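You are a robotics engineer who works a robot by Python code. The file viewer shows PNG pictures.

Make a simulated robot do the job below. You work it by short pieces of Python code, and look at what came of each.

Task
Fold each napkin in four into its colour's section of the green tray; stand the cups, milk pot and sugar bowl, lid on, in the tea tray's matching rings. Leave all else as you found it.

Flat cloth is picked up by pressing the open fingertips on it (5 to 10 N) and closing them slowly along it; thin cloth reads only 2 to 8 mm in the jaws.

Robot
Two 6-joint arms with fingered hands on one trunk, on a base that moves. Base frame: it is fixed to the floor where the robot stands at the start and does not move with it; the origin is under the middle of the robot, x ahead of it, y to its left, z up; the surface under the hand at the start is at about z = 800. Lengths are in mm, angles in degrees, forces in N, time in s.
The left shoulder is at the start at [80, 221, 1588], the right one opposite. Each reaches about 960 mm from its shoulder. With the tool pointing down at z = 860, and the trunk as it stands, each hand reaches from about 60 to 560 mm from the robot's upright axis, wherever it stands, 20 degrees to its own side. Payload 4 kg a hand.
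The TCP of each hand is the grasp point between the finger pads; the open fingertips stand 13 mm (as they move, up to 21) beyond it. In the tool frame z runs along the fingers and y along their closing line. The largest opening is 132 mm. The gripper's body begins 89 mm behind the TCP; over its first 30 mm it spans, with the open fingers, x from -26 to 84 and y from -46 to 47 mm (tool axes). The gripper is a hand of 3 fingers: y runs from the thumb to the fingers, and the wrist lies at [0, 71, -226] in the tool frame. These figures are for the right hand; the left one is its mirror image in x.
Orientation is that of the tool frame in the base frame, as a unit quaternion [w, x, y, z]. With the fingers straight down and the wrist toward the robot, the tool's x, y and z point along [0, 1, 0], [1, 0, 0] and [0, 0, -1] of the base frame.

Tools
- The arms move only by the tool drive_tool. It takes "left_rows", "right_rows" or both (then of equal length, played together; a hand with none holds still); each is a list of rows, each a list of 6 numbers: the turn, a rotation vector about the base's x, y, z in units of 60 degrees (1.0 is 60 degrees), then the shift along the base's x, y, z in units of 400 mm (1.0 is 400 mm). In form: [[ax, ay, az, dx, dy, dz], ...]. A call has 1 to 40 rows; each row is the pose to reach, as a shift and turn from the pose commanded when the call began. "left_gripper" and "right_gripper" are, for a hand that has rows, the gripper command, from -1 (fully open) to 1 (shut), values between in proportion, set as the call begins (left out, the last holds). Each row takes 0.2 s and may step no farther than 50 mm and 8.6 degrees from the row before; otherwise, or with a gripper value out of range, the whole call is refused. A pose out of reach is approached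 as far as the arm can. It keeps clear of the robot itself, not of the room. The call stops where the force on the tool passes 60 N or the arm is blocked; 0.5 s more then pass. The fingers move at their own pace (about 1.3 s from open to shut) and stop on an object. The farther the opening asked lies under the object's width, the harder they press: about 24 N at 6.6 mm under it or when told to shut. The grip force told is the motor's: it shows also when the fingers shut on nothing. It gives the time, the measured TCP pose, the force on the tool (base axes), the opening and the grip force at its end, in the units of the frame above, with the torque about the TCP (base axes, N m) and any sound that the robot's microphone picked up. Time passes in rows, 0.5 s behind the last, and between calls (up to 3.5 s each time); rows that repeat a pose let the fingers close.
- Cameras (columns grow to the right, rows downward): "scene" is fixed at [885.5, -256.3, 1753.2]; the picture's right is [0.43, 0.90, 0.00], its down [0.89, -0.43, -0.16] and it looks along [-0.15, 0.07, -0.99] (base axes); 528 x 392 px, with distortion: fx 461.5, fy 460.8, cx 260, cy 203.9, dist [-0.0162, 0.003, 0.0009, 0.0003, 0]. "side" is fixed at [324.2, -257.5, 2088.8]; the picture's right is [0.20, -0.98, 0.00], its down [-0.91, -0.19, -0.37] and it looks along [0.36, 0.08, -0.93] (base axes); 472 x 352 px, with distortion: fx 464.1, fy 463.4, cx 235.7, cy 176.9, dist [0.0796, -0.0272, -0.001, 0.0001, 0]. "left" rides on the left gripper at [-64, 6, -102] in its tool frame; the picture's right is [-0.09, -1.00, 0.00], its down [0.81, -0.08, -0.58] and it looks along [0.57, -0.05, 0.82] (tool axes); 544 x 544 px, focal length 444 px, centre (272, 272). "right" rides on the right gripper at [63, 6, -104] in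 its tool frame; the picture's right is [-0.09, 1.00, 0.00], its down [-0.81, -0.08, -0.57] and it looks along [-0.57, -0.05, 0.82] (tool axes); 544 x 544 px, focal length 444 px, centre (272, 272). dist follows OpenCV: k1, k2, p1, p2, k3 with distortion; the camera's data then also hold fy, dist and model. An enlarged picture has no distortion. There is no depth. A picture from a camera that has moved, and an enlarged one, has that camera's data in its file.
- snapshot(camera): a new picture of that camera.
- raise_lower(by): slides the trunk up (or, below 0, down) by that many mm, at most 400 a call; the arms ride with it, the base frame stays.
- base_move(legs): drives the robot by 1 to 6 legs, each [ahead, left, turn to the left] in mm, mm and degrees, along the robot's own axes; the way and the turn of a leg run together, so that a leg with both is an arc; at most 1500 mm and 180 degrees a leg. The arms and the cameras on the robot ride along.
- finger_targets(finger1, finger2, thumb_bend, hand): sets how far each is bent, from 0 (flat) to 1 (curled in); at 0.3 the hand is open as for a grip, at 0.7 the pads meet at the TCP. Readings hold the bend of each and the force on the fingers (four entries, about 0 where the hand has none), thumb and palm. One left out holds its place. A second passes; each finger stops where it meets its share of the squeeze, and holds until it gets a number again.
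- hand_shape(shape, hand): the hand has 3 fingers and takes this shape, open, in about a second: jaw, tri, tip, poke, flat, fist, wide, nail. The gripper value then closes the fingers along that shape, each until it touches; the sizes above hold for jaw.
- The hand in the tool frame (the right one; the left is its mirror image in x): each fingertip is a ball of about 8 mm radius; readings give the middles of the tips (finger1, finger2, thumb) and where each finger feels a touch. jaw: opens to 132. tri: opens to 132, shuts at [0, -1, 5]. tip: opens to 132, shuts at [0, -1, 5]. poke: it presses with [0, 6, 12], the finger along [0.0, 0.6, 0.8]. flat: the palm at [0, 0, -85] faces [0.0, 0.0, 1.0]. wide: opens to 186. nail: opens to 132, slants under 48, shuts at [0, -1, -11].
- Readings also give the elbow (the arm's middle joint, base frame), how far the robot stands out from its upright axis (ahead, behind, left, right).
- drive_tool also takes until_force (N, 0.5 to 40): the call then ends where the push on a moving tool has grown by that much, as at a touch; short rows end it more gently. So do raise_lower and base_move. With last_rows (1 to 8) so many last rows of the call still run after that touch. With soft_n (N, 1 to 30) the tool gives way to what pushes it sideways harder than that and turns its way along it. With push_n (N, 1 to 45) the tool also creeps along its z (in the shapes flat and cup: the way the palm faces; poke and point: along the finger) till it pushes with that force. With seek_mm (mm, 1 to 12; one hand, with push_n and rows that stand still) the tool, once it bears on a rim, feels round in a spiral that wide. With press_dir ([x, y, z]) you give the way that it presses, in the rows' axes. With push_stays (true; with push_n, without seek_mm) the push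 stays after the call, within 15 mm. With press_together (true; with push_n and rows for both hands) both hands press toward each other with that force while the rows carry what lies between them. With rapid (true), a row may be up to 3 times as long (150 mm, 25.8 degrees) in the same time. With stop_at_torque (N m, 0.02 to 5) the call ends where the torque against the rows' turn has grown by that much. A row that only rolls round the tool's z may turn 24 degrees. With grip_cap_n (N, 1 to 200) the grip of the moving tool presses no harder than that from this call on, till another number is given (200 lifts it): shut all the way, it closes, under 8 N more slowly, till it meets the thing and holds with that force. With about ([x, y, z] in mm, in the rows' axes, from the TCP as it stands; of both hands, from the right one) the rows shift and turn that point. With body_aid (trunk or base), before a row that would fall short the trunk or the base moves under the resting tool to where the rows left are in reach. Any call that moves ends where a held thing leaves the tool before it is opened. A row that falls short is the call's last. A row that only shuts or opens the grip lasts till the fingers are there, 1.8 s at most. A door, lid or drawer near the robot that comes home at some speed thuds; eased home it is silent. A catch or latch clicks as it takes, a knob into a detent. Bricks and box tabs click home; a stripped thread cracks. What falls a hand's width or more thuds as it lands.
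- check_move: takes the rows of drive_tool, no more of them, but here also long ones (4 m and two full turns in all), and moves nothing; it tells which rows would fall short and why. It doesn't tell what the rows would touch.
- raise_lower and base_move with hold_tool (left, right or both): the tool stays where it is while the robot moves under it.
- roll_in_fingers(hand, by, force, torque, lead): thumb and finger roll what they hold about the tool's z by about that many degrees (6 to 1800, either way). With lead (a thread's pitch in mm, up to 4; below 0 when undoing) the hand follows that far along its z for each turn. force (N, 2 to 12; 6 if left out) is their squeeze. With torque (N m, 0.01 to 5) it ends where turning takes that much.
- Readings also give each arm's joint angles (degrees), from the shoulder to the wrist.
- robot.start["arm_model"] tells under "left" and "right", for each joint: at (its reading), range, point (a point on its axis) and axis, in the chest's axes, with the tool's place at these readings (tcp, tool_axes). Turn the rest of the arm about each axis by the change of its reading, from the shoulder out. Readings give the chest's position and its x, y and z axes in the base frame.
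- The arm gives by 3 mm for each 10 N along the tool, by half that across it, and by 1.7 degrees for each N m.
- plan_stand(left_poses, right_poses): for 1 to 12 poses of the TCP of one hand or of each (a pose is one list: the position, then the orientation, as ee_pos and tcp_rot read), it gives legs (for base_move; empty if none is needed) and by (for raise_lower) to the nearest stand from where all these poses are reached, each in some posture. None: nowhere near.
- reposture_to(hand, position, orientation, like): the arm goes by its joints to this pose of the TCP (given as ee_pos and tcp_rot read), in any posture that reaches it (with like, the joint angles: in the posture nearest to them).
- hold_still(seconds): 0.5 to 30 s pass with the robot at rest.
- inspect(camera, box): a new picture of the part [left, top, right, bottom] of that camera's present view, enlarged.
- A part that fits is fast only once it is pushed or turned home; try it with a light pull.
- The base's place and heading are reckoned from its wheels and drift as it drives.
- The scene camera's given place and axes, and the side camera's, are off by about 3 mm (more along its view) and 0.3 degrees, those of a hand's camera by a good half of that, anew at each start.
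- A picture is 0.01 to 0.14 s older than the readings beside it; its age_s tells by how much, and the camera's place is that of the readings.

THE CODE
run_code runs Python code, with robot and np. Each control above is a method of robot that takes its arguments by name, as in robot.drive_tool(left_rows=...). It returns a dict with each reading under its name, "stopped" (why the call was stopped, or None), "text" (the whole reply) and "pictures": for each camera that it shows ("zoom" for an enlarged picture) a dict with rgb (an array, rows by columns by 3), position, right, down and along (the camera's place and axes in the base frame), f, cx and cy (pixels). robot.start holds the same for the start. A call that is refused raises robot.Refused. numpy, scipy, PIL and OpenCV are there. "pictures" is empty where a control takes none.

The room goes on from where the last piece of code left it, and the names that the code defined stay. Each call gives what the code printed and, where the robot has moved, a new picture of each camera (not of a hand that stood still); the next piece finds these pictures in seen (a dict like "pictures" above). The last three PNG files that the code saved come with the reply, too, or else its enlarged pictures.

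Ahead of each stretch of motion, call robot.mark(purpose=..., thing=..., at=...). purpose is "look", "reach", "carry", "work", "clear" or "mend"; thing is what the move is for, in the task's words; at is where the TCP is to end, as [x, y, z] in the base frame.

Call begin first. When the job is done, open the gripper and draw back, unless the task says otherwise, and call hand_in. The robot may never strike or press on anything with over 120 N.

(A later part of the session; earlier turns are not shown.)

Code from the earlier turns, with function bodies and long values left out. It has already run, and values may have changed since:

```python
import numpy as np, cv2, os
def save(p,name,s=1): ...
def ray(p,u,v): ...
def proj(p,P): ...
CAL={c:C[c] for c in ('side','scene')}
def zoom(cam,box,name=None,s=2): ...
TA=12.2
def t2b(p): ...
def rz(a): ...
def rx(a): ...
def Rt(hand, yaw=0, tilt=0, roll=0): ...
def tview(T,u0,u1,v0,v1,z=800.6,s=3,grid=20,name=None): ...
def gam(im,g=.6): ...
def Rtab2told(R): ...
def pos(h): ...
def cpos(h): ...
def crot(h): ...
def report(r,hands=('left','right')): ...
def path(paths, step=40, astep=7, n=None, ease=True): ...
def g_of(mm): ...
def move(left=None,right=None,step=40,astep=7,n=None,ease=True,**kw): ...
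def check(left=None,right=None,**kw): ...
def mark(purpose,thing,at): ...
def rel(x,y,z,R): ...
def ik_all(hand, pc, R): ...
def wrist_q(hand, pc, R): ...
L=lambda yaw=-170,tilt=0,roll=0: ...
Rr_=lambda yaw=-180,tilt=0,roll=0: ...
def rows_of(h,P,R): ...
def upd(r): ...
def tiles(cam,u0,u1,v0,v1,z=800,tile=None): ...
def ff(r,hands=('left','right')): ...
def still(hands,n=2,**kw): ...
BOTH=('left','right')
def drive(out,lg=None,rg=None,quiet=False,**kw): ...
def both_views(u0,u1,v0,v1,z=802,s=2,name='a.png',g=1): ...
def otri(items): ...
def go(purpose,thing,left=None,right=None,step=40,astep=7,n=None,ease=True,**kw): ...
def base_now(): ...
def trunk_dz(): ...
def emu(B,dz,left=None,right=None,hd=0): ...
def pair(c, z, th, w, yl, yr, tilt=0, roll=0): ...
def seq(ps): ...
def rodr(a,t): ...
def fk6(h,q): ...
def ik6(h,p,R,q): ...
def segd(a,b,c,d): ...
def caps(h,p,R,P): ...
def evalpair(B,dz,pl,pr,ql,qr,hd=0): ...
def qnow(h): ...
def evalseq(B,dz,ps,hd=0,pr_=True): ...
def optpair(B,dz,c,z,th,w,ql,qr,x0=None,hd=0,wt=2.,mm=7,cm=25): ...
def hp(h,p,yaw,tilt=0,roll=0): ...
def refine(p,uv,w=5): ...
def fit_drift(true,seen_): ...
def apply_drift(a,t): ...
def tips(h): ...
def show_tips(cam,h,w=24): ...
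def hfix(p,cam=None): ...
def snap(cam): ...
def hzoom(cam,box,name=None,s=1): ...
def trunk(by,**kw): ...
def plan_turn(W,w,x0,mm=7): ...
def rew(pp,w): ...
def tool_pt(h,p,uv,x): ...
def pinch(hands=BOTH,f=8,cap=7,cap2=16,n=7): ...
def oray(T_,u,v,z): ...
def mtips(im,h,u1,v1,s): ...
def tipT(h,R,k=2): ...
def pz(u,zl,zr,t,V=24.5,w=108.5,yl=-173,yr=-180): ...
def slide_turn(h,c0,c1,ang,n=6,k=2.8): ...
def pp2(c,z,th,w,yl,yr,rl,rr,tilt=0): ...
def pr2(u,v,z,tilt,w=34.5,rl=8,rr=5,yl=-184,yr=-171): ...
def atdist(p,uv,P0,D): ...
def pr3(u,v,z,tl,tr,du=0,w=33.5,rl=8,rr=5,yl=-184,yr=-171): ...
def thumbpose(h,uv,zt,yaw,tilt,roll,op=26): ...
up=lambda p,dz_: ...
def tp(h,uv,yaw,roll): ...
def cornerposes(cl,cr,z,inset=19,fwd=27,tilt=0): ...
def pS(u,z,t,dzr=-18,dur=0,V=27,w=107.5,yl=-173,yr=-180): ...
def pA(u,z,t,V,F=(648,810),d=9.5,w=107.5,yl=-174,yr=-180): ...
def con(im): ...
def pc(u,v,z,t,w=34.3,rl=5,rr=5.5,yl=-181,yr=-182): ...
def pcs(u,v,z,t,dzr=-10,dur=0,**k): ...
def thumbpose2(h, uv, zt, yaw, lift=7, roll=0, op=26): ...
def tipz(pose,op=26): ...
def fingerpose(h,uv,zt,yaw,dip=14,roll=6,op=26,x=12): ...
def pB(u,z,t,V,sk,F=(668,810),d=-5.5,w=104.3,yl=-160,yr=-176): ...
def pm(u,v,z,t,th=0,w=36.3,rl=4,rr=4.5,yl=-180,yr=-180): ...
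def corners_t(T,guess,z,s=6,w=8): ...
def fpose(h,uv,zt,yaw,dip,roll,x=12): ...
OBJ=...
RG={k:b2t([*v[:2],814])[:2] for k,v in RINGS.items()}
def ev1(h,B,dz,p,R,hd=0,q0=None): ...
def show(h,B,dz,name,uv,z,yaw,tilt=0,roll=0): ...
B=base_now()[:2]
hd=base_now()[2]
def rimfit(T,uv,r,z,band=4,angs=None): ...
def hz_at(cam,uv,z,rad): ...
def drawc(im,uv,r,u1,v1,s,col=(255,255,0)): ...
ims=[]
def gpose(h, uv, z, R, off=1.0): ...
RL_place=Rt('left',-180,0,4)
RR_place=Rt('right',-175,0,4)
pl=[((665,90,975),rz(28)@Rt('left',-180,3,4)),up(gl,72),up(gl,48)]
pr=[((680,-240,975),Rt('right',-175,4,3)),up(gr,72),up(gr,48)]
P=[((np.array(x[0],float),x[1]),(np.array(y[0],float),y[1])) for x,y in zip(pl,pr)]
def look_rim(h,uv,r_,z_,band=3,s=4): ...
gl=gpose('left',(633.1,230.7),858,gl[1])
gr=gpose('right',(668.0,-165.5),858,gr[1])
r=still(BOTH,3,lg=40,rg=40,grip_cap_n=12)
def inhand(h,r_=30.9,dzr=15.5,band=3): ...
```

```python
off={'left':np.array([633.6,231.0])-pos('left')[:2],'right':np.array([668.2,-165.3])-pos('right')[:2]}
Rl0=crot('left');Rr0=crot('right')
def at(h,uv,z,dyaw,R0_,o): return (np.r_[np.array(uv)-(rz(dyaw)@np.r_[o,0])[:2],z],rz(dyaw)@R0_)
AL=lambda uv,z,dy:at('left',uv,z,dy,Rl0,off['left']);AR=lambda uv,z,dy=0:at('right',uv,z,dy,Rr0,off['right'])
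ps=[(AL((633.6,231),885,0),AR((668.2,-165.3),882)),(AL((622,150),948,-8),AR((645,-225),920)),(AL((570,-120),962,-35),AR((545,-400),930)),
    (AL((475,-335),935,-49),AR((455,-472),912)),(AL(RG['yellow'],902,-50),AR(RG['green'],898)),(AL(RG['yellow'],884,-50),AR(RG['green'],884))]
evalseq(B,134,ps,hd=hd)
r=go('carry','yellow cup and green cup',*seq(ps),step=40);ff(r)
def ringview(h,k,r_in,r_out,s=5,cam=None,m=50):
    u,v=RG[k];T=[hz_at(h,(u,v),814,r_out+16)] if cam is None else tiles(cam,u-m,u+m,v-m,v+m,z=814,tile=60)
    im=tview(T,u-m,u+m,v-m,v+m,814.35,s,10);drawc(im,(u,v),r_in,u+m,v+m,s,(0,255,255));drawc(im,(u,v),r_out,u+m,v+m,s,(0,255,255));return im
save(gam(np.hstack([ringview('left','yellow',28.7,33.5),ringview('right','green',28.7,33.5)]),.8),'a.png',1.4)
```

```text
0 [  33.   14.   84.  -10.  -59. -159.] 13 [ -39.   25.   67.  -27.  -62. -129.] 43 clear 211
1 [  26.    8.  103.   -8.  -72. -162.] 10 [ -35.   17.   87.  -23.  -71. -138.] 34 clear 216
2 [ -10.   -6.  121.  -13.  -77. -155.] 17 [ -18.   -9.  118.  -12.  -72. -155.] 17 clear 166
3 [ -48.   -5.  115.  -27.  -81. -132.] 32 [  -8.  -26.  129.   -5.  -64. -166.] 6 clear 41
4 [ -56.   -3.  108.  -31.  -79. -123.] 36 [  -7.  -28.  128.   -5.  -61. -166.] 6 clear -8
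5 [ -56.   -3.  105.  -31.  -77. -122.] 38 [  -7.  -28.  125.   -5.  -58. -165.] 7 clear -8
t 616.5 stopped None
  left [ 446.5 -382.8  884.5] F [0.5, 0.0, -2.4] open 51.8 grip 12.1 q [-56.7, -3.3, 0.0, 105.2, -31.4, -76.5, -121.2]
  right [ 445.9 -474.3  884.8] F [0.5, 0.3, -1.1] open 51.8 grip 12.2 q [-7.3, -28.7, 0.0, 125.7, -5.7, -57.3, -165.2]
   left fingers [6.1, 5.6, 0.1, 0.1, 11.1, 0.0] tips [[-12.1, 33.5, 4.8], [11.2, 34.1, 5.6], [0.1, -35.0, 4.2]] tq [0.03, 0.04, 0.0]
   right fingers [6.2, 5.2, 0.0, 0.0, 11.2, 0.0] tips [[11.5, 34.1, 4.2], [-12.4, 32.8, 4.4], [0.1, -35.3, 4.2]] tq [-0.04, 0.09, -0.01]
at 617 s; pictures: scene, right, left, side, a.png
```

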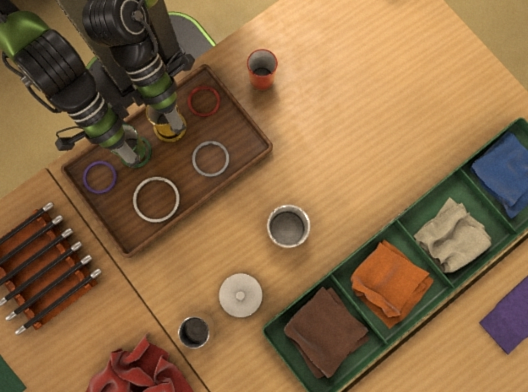

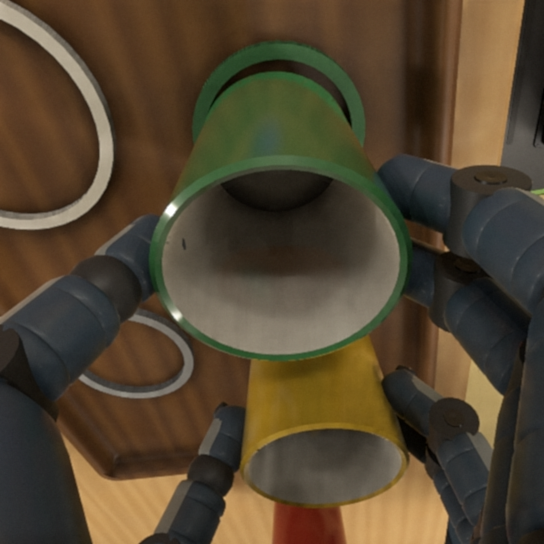

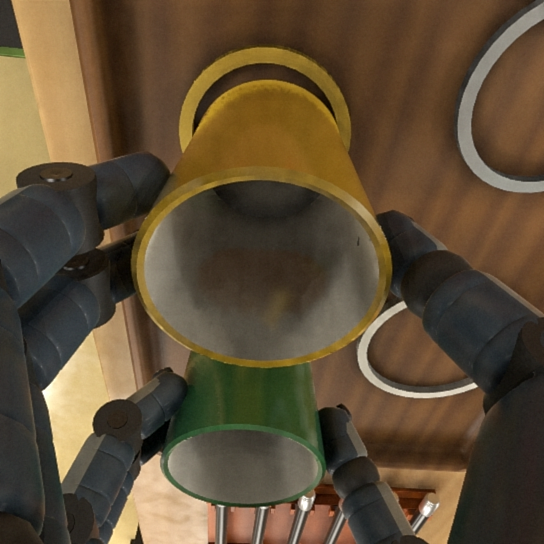

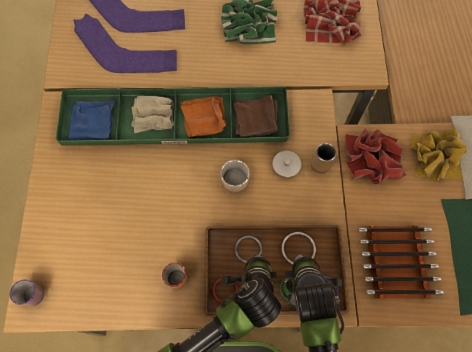

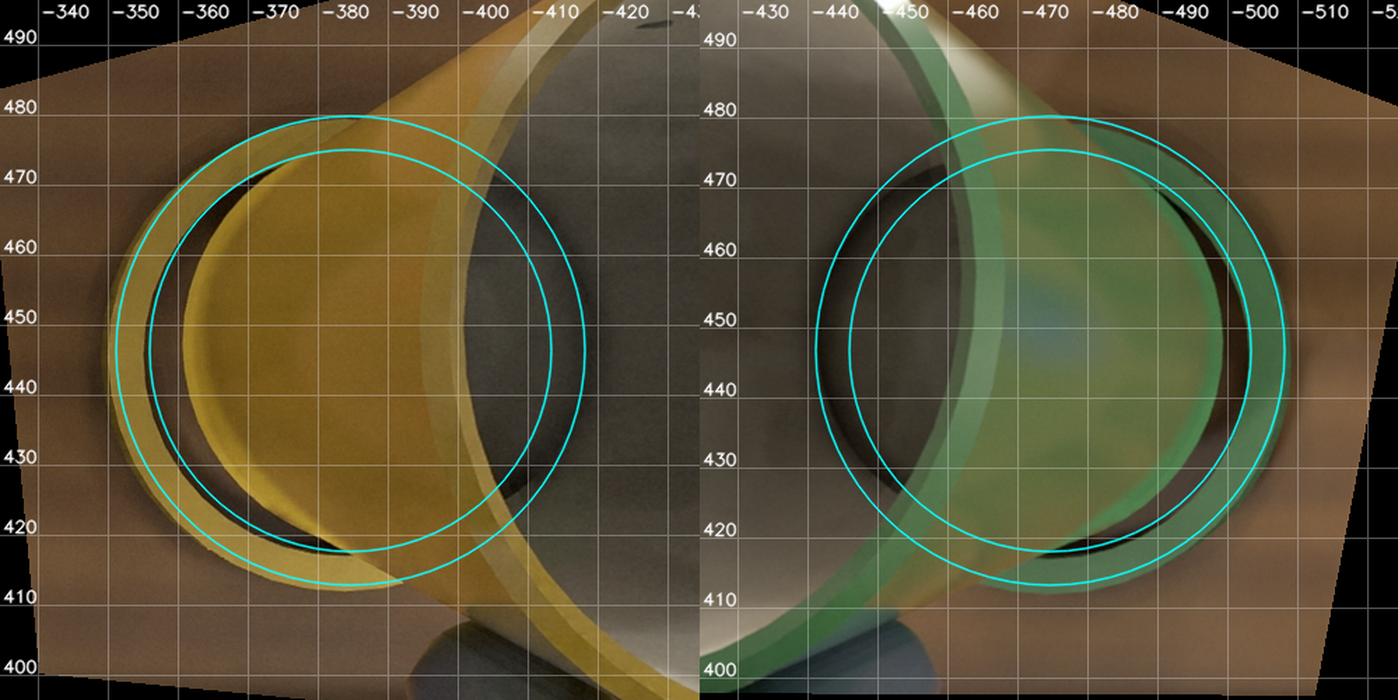

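```python
def footfit(h,uv,r_,z,a0,a1,band=2.5,show=True):
    T=[hz_at(h,uv,z,r_+12)];o=rimfit(T,uv,r_,z,band=band,angs=np.arange(a0,a1,2)+TA);u,v=uv;m=45
    return o,drawc(tview(T,u-m,u+m,v-m,v+m,z,5,10),o[:2],o[2],u+m,v+m,5)
ims=[]
for h,k,a0,a1 in(('left','yellow',35,145),('right','green',215,325)):
    zb=pos(h)[2]-57.7
    o,im=footfit(h,RG[k],26.5,zb,a0,a1);o2,im2=footfit(h,RG[k],29,814.35,a0-5,a1+15,band=1.2)
    print(k,'foot',o,'ring',o2,'tcp',pos(h));ims+= [im,im2]
save(gam(np.hstack(ims),.8),'a.png')
```

```text
yellow foot [ 447.28 -384.45   27.35    0.02] ring [ 445.83 -383.63   28.62    0.01] tcp [ 446.46 -382.81  884.5 ]
green foot [ 446.92 -475.44   27.02    0.02] ring [ 445.53 -474.68   28.28    0.09] tcp [ 445.85 -474.33  884.8 ]
at 617 s; pictures: a.png
```

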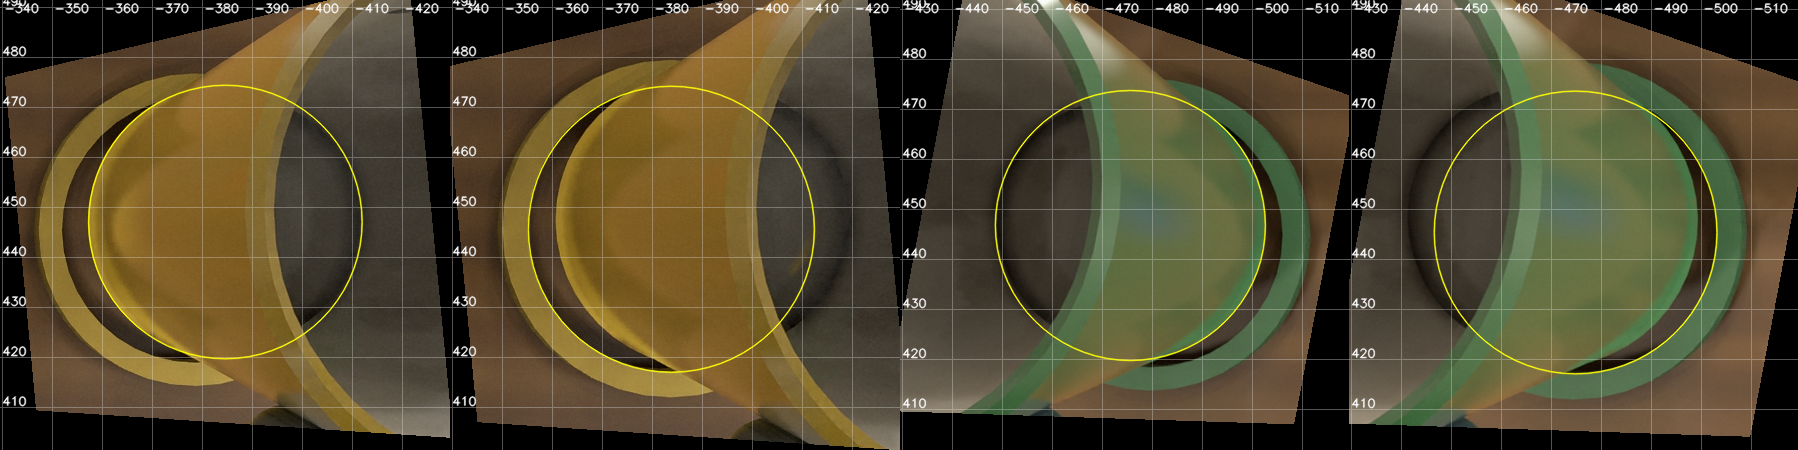

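```python
mark('carry','yellow cup and green cup',(*RG['yellow'],865))
pl0=cpos('left')+[-1.4,0.6,0];pr0=cpos('right')+[-1.4,1.0,0]
r=move(left=[pl0+[0,0,-8],pl0+[0,0,-23]],right=[pr0+[0,0,-8],pr0+[0,0,-23]],n=9,ease=False,until_force=4);ff(r)
ims=[]
for h,k,a0,a1 in(('left','yellow',35,145),('right','green',215,325)):
    o2,im2=footfit(h,RG[k],29,814.35,a0-5,a1+15,band=1.2);ims+=[im2]
save(gam(np.hstack(ims),.8),'a.png',1.5)
```

```text
t 619.0 stopped stopped in row 9 (right hand): the force on the tool changed by as much as was asked; the commanded pose now lies on the row's line, as far along as the tool got
  left [ 445.2 -382.4  865.3] F [0.5, 0.1, 0.2] open 51.8 grip 11.9 q [-56.8, -3.6, 0.0, 102.3, -31.9, -74.0, -119.5]
  right [ 444.  -472.8  866.3] F [-0.1, 0.1, 0.6] open 52.1 grip 12.3 q [-7.8, -28.8, 0.0, 122.7, -6.3, -54.3, -164.2]
   left fingers [6.5, 5.7, 0.0, 0.1, 11.5, 0.1] tips [[-12.1, 33.5, 4.8], [11.2, 34.1, 5.6], [0.1, -35.0, 4.2]] tq [-0.02, 0.14, 0.0]
   right fingers [6.5, 5.5, 0.0, 0.0, 11.7, 0.1] tips [[11.5, 34.1, 4.2], [-12.4, 32.8, 4.4], [0.1, -35.3, 4.2]] tq [-0.06, 0.01, 0.0]
at 619 s; pictures: scene, right, left, side, a.png
```

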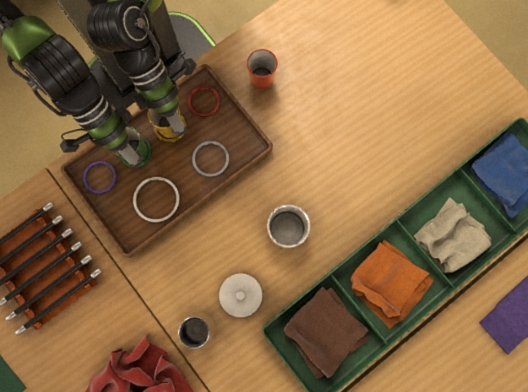

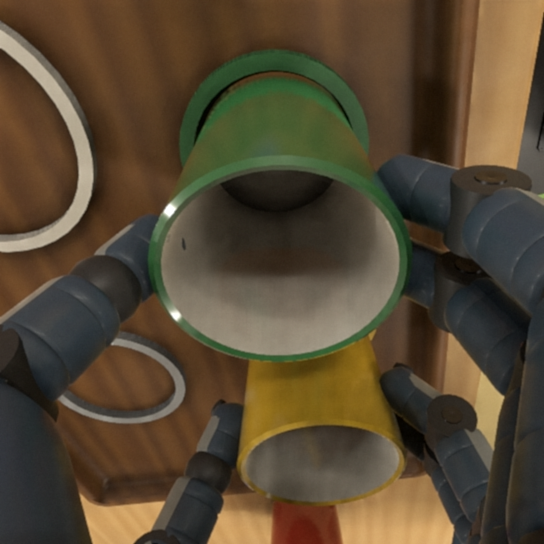

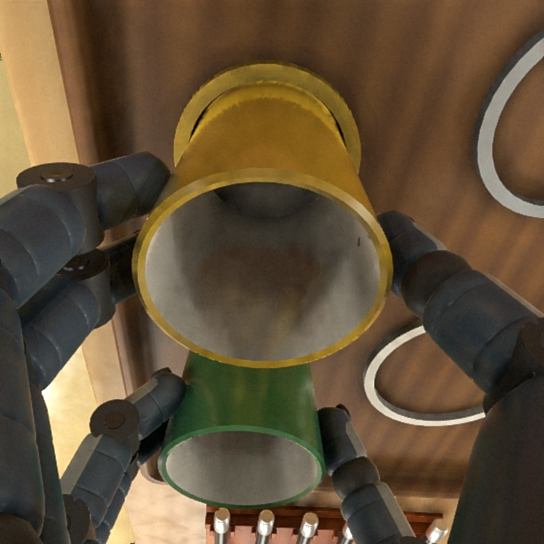

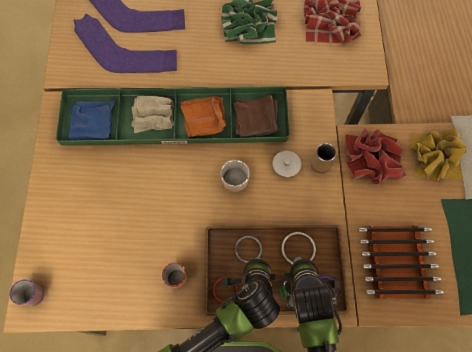

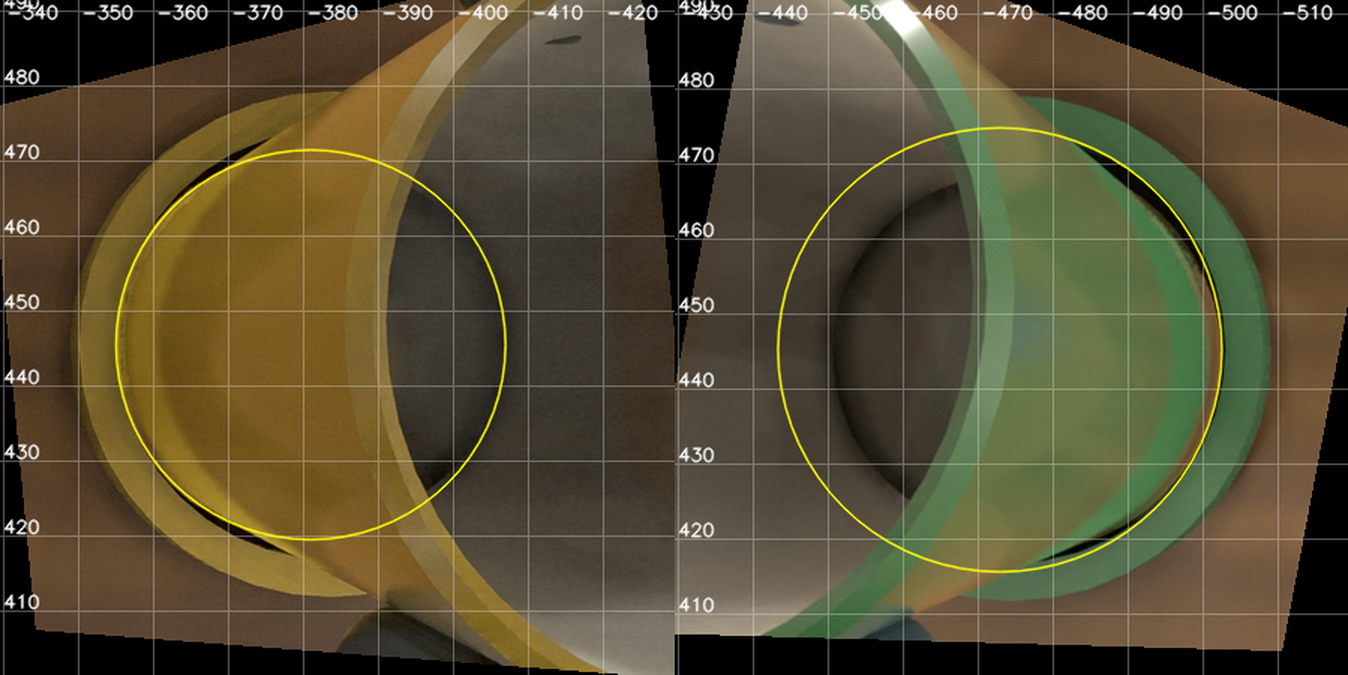

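```python
mark('clear','yellow cup and green cup',pos('left')+[0,0,60])
r=still(BOTH,2,lg=80,rg=80,quiet=True)
gl=gpose('left',OBJ['purple'],858,rz(66)@RL_place)
pl=[(cpos('left')+[0,0,42],crot('left')),((470,-320,945),crot('left')),((480,-50,950),rz(28)@RL_place),(gl[0]+[4,-30,78],rz(60)@RL_place),up(gl,48)]
pr=[(cpos('right')+[0,0,42],crot('right')),((465,-520,940),Rt('right',-168,0,3)),((505,-700,965),Rt('right',-142,0,0)),((520,-850,970),Rt('right',-122,0,0)),((520,-870,970),Rt('right',-120,0,0))]
P=[((np.array(x[0],float),x[1]),(np.array(y[0],float),y[1])) for x,y in zip(pl,pr)]
evalseq(B,134,P+[(gl,P[-1][1])],hd=hd)
r=go('reach','purple cup',pl,pr,step=42,lg=86)
save(look_rim('left',OBJ['purple'],30.9,873.5),'a.png',1.3)
```

```text
0 [ -56.   -3.  109.  -30.  -80. -124.] 35 [  -8.  -28.  129.   -6.  -62. -165.] 7 clear -8
1 [ -46.   -6.  119.  -25.  -81. -135.] 28 [   2.  -23.  132.   -4.  -70. -169.] 3 clear 90
2 [  -0.  -21.  132.  -16.  -74. -151.] 15 [  28.   -8.  123.   -6.  -77. -171.] 1 clear 317
3 [  43.  -11.  122.   -9.  -72. -161.] 11 [  42.    8.  107.  -10.  -76. -166.] 6 clear 317
4 [  46.   -9.  115.  -11.  -67. -157.] 15 [  44.   10.  104.  -11.  -76. -165.] 7 clear 318
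5 [  46.  -10.  108.  -12.  -59. -156.] 16 [  44.   10.  104.  -11.  -76. -165.] 7 clear 318
t 625.2 stopped None
  left [441.2 218.7 906.5] F [0.9, -0.9, 0.7] open 84.9 grip 0.0 q [46.4, -10.0, 0.0, 115.3, -10.7, -66.2, -157.7]
  right [ 520.1 -869.6  970.1] F [-1.5, -0.1, -1.2] open 78.4 grip 0.0 q [44.5, 10.0, 0.0, 104.2, -9.7, -75.6, -165.6]
left [441.45 218.11  31.18   0.09]
at 625 s; pictures: scene, right, left, side, a.png
```

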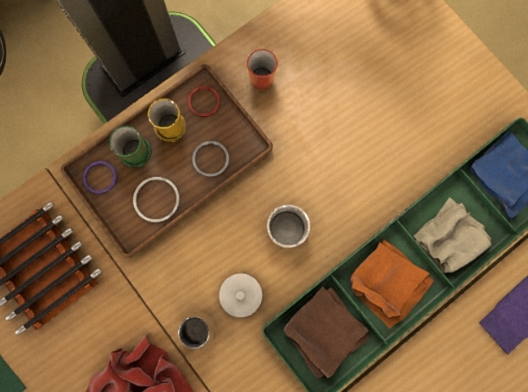

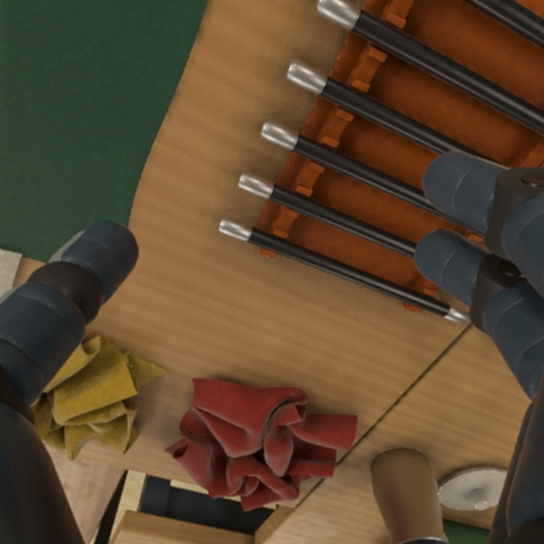

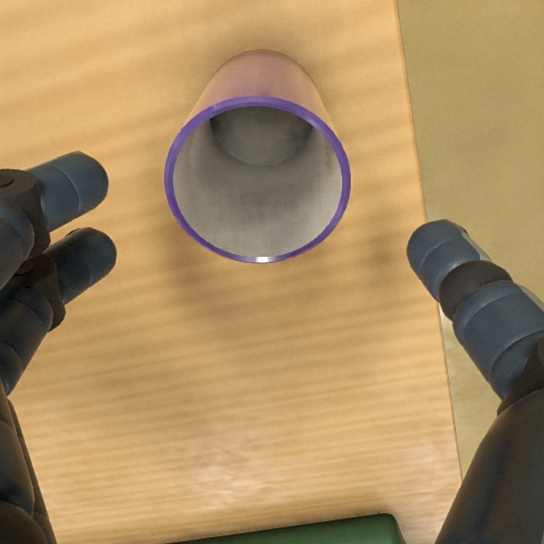

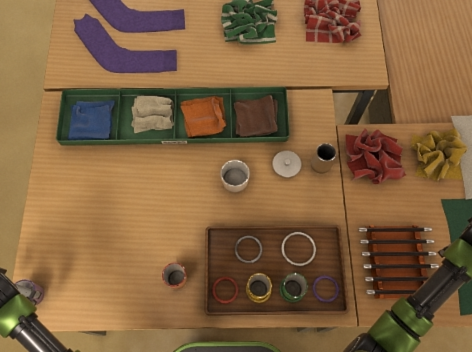

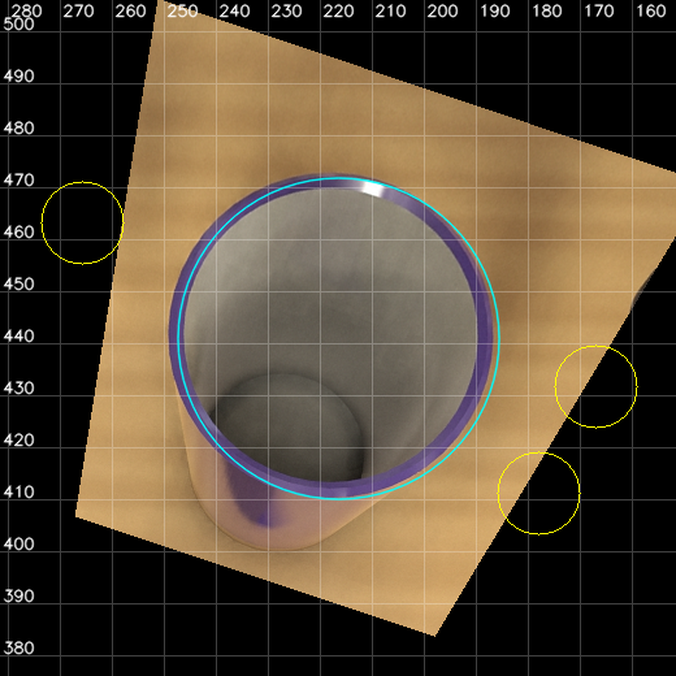

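```python
gl=gpose('left',(441.4,218.0),858,gl[1])
r=go('reach','purple cup',left=[gl],step=20,quiet=True)
r=still(['left'],3,lg=40,grip_cap_n=12);ff(r,['left'])
assert r['left_opening']>45 and r['left_grip_force']>8
Rl0=crot('left');tg=RG['purple']+[-1.4,2.1]
pl=[(cpos('left')+[0,0,28],Rl0),((462,120,950),rz(-10)@Rl0),((510,-140,968),rz(-45)@Rl0),((515,-400,968),rz(-64)@Rl0),((462,-548,958),rz(-66)@Rl0),((*tg,918),rz(-66)@Rl0),((*tg,884),rz(-66)@Rl0)]
r=go('carry','purple cup',left=pl,step=42);ff(r,['left'])
zb=pos('left')[2]-57.7
o,im=footfit('left',RG['purple'],27,zb,35,145);o2,im2=footfit('left',RG['purple'],29,814.35,30,160,band=1.5)
print('foot',o,'ring',o2,'tcp',pos('left'));save(gam(np.hstack([im,im2]),.8),'a.png',1.5)
```

```text
t 628.0 stopped None
  left [442.1 219.6 857.9] F [0.4, -0.2, 1.3] open 52.7 grip 11.7 q [46.4, -10.5, 0.0, 107.7, -11.6, -58.1, -155.9]
   left fingers [5.4, 6.0, 0.0, 0.1, 11.1, 0.0] tips [[-11.5, 34.1, 5.2], [11.4, 34.3, 4.9], [-0.3, -34.4, 4.6]] tq [-0.02, 0.08, -0.01]
t 633.8 stopped None
  left [ 445.9 -562.4  883.7] F [0.3, 0.4, -0.9] open 52.7 grip 11.9 q [-67.9, 21.8, 0.0, 72.9, -36.7, -77.3, -107.4]
   left fingers [5.2, 6.3, 0.0, 0.0, 11.3, 0.1] tips [[-11.5, 34.1, 5.2], [11.4, 34.3, 4.9], [-0.2, -33.9, 3.8]] tq [-0.09, 0.06, -0.02]
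foot [ 446.07 -563.45   27.4     0.02] ring [ 445.82 -563.78   28.65    0.02] tcp [ 445.92 -562.42  883.7 ]
at 634 s; pictures: scene, left, side, a.png
```

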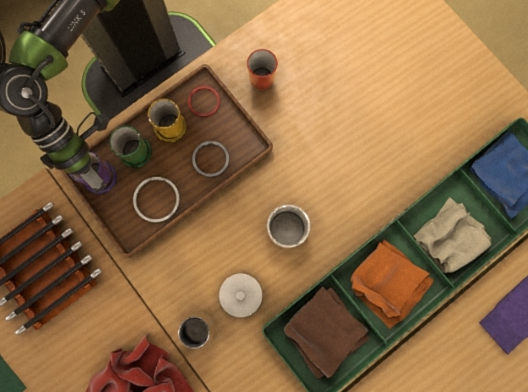

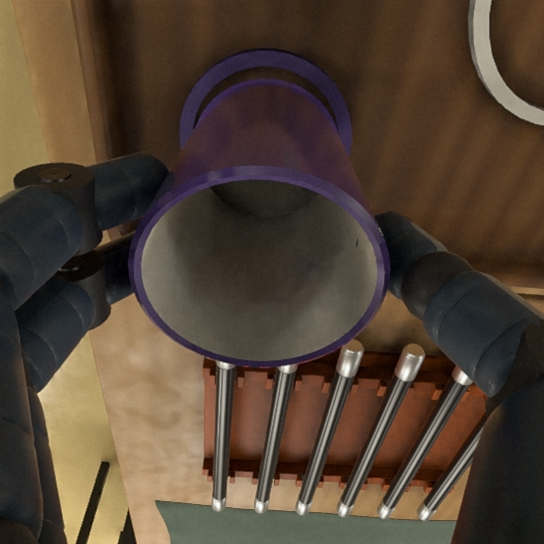

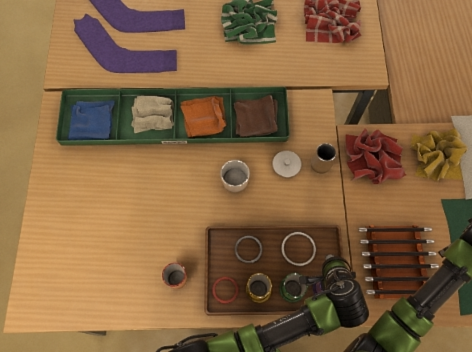

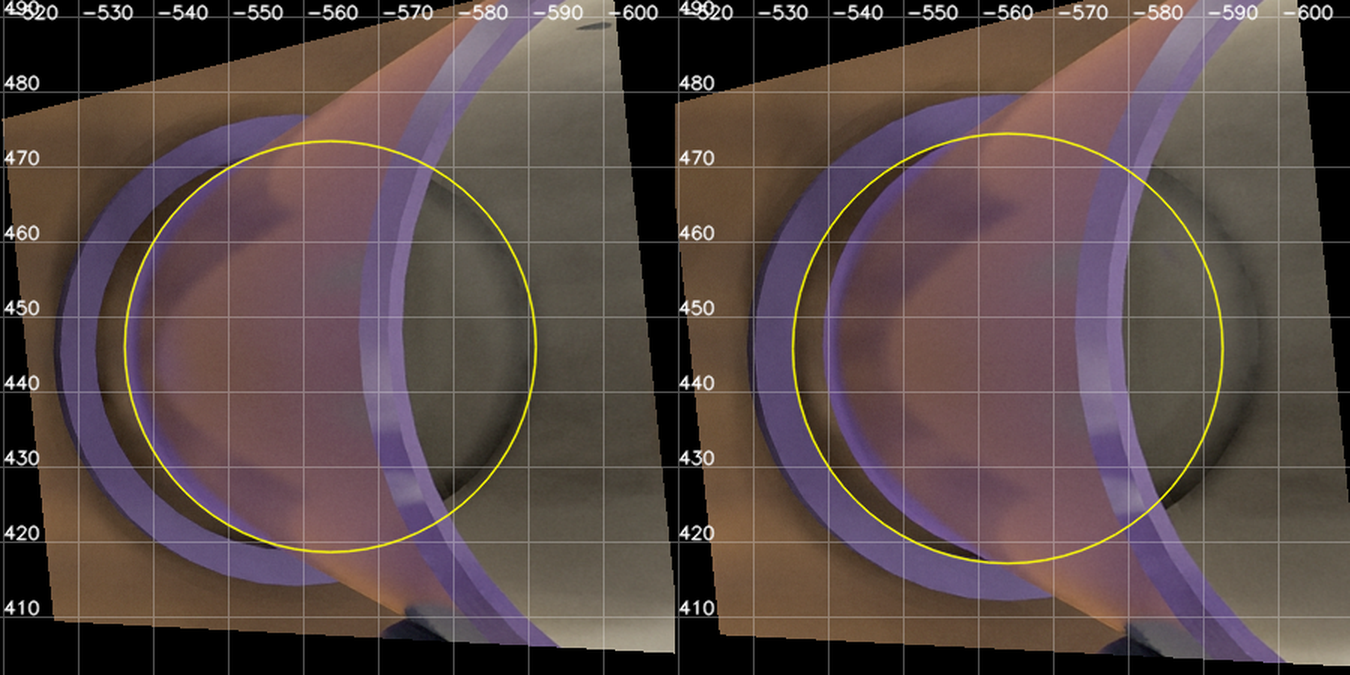

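```python
mark('carry','purple cup',(*RG['purple'],865))
pl0=cpos('left')+[-0.2,-0.3,0]
r=move(left=[pl0+[0,0,-8],pl0+[0,0,-23]],n=9,ease=False,until_force=4);ff(r,['left'])
a=hzoom('right',[340,424,460,544]);b=zoom('scene',[160,305,228,355]);c=zoom('side',[295,135,355,180])
save(gam(np.hstack([a['rgb'],cv2.resize(b['rgb'],(730,544))]),.7),'a.png',1.2);save(gam(c['rgb'],.7),'b.png',1.6)
```

```text
t 636.3 stopped stopped in row 9 (left hand): the force on the tool changed by as much as was asked; the commanded pose now lies on the row's line, as far along as the tool got
  left [ 446.1 -563.6  865.5] F [-0.9, -0.2, 0.2] open 52.7 grip 11.9 q [-67.9, 22.2, 0.0, 69.3, -37.1, -74.7, -105.5]
   left fingers [5.8, 6.5, 0.0, 0.0, 11.9, 0.0] tips [[-11.5, 34.1, 5.2], [11.4, 34.3, 4.9], [-0.2, -33.9, 3.8]] tq [0.1, -0.07, 0.0]
at 636 s; pictures: scene, left, side, a.png, b.png
```

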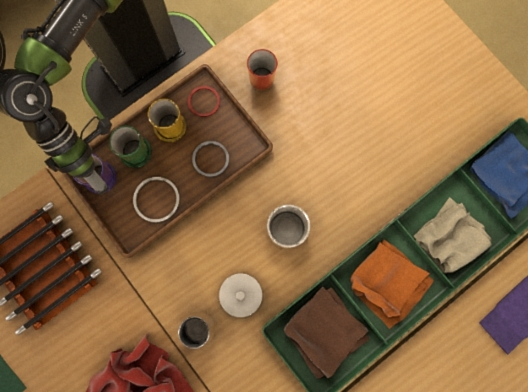

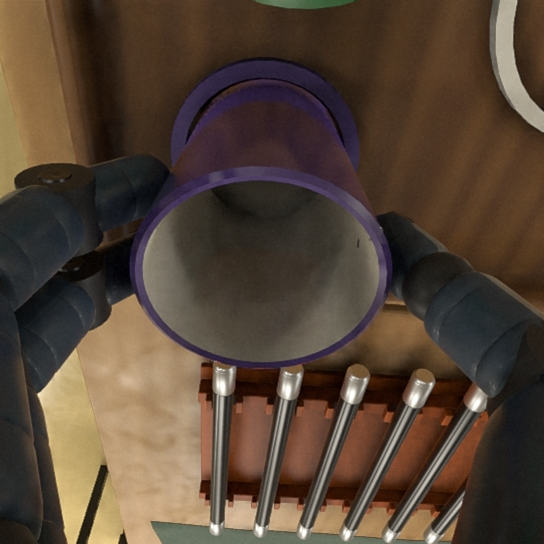

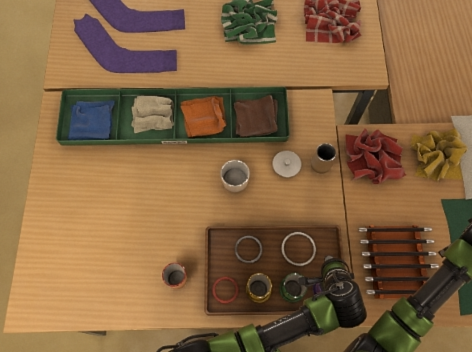

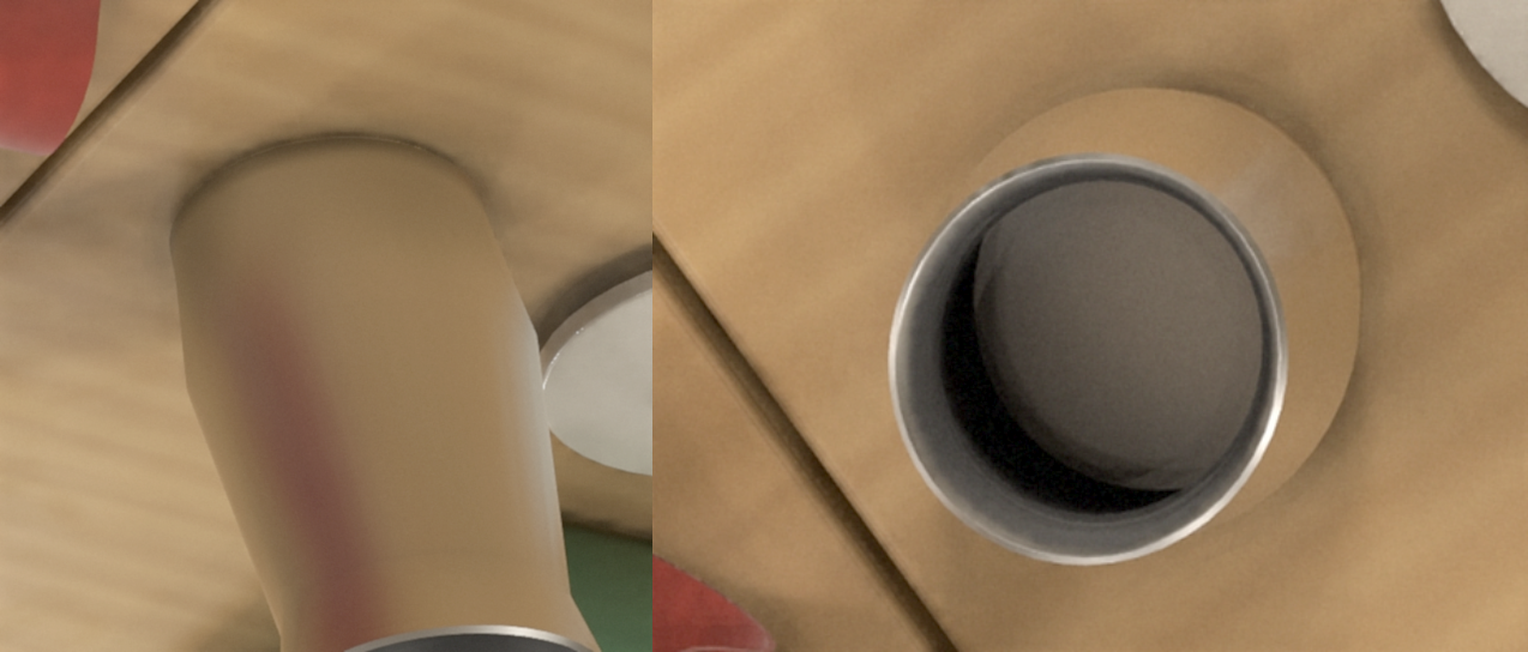

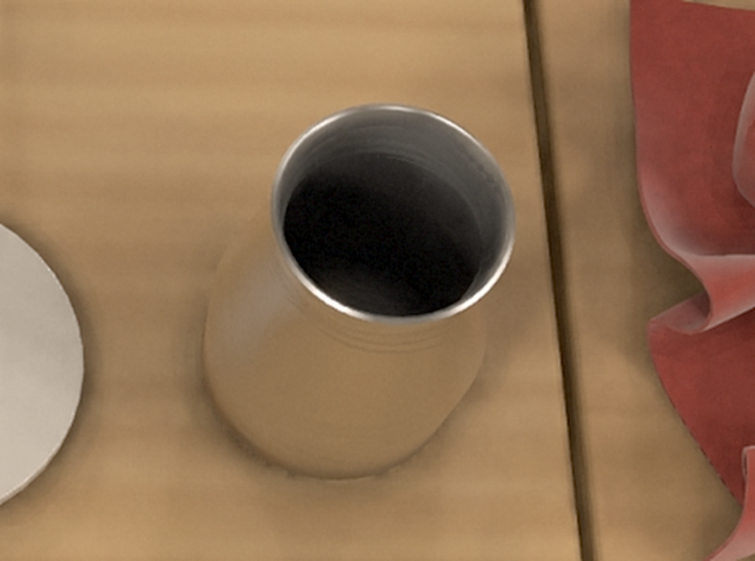

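```python
ax=t2b([*OBJ['pot'],0])[:2]
def sil(p,px):
    o,d=ray(p,*px);t=((ax-o[:2])@d[:2])/(d[:2]@d[:2]);X=o+t*d;return round(X[2],1),round(float(np.cross(np.r_[d[:2]/np.linalg.norm(d[:2]),0],np.r_[X[:2]-ax,0])[2]),1)
for px in((172,235),(186,385),(235,515),(280,630),(492,230),(535,335),(555,470),(570,595)): print(px,sil(a,(px[0]/1.2,px[1]/1.2)))
for k,r_,z_ in(('pot',27,888),('lid',43,809.5),('bowl',42,856)):
    u,v=OBJ[k]
    for cam in('scene','side'): print(k,cam,rimfit(tiles(cam,u-55,u+55,v-55,v+55,z=z_,tile=70),(u,v),r_,z_,band=2.5))
for k,r_ in(('grey',33),('white',42),('red',28.7)):
    u,v=RG[k]
    for cam in('scene','side'): print(k,cam,rimfit(tiles(cam,u-55,u+55,v-55,v+55,z=814,tile=70),(u,v),r_,814.35,band=1.5),rimfit(tiles(cam,u-55,u+55,v-55,v+55,z=814,tile=70),(u,v),r_+5.2,814.35,band=1.5))
```

```text
(172, 235) (np.float64(795.9), -31.5)
(186, 385) (np.float64(826.6), -34.3)
(235, 515) (np.float64(851.3), -29.9)
(280, 630) (np.float64(871.4), -26.0)
(492, 230) (np.float64(805.5), 29.9)
(535, 335) (np.float64(827.1), 31.8)
(555, 470) (np.float64(851.4), 28.1)
(570, 595) (np.float64(872.0), 24.3)
pot scene [ 817.91 -583.67   26.68    0.16]
pot side [ 817.88 -583.66   26.47    0.19]
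lid scene [ 817.39 -479.99   42.85    0.02]
lid side [ 817.22 -480.08   42.9     0.09]
bowl scene [ 769.07 -323.14   42.      0.02]
bowl side [ 768.79 -323.38   42.02    0.02]
grey scene [ 556.55 -358.95   32.85    0.08] [ 556.54 -359.01   37.96    0.09]
grey side [ 556.43 -359.14   32.86    0.09] [ 556.43 -359.15   37.97    0.02]
white scene [ 557.17 -499.04   41.83    0.1 ] [ 557.11 -498.98   47.      0.07]
white side [ 556.96 -498.94   41.78    0.09] [ 556.91 -498.93   46.95    0.07]
red scene [ 446.38 -294.32   28.92    0.02] [ 446.37 -294.34   33.96    0.01]
red side [ 446.17 -294.6    28.93    0.03] [ 446.16 -294.61   33.95    0.02]
at 636 s; pictures: 2194_zoom.png, 2195_zoom.png, 2196_zoom.png
```

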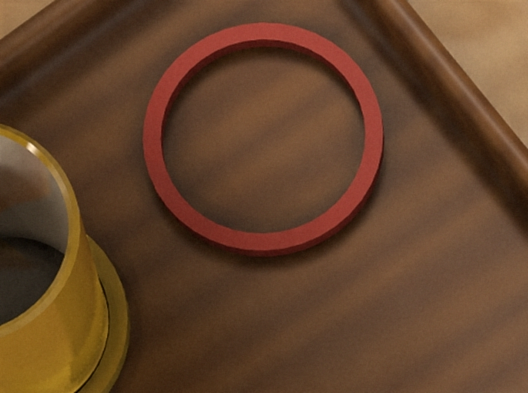

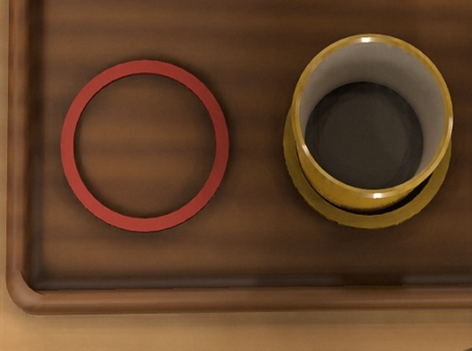

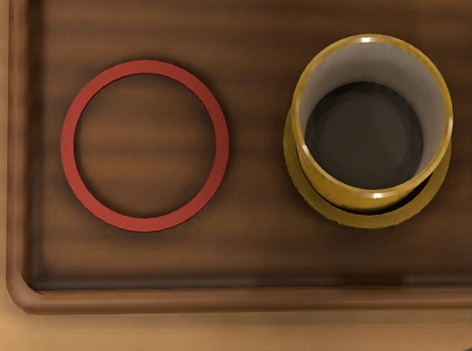

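```python
OBJ['pot']=(817.9,-583.7)
mark('clear','purple cup',pos('left')+[0,0,60])
r=still(['left'],2,lg=80,quiet=True)
gl=gpose('left',OBJ['red'],858,RL_place)
RP=Rt('right',-180,0,4)
gr=gpose('right',OBJ['pot'],877.5,rz(-20)@RP)
pl=[(cpos('left')+[0,0,42],crot('left')),((462,-510,945),crot('left')),((480,-330,950),RL_place),(gl[0]+[2,-25,78],RL_place),up(gl,48)]
pr=[(cpos('right')+[12,0,0],crot('right')),((580,-865,975),Rt('right',-125,0,0)),((720,-760,980),Rt('right',-143,0,2)),(gr[0]+[-12,-22,72],gr[1]),up(gr,44)]
P=[((np.array(x[0],float),x[1]),(np.array(y[0],float),y[1])) for x,y in zip(pl,pr)]
fin=[((np.r_[RG['red'],z],RL_place),(np.r_[RG['grey'],z+19.5],RP)) for z in (900,865)]
evalseq(B,134,P+[(gl,gr)]+fin,hd=hd)
r=go('reach','red cup and milk pot',pl,pr,step=42,lg=86,rg=78)
save(np.hstack([look_rim('left',OBJ['red'],30.9,873.5),look_rim('right',OBJ['pot'],26.6,888)]),'a.png',1.3)
```

```text
0 [ -67.   22.   76.  -36.  -80. -110.] 35 [  43.   12.  102.  -11.  -75. -164.] 8 clear 1
1 [ -63.   16.   91.  -34.  -85. -119.] 30 [  39.   16.   96.  -10.  -74. -165.] 7 clear 28
2 [ -46.   -4.  117.  -26.  -82. -135.] 30 [  24.   26.   83.   -7.  -71. -166.] 6 clear 150
3 [ -24.  -18.  128.  -13.  -72. -155.] 17 [   9.   31.   70.   -5.  -61. -167.] 5 clear 248
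4 [ -19.  -21.  124.  -10.  -65. -159.] 13 [   6.   32.   62.   -7.  -55. -163.] 9 clear 266
5 [ -19.  -21.  117.  -11.  -57. -157.] 15 [   6.   33.   54.   -7.  -47. -162.] 10 clear 274
6 [ -47.  -13.  118.  -27.  -74. -131.] 29 [ -23.   -6.  114.  -12.  -70. -155.] 17 clear 24
7 [ -47.  -14.  112.  -28.  -69. -129.] 35 [ -23.   -6.  108.  -13.  -64. -154.] 18 clear 24
t 642.2 stopped None
  left [ 477.1 -159.9  906.1] F [0.5, -0.8, 0.2] open 84.3 grip 0.1 q [-19.1, -21.9, 0.0, 124.9, -10.5, -63.9, -157.9]
  right [ 818.3 -584.4  921.7] F [-0.9, 0.0, 0.3] open 77.2 grip 0.0 q [6.7, 31.4, 0.0, 64.1, -6.3, -56.1, -163.5]
left [ 477.28 -161.29   29.7     0.28]
right [ 816.01 -583.89   26.78    0.23]
at 642 s; pictures: scene, right, left, side, a.png
```

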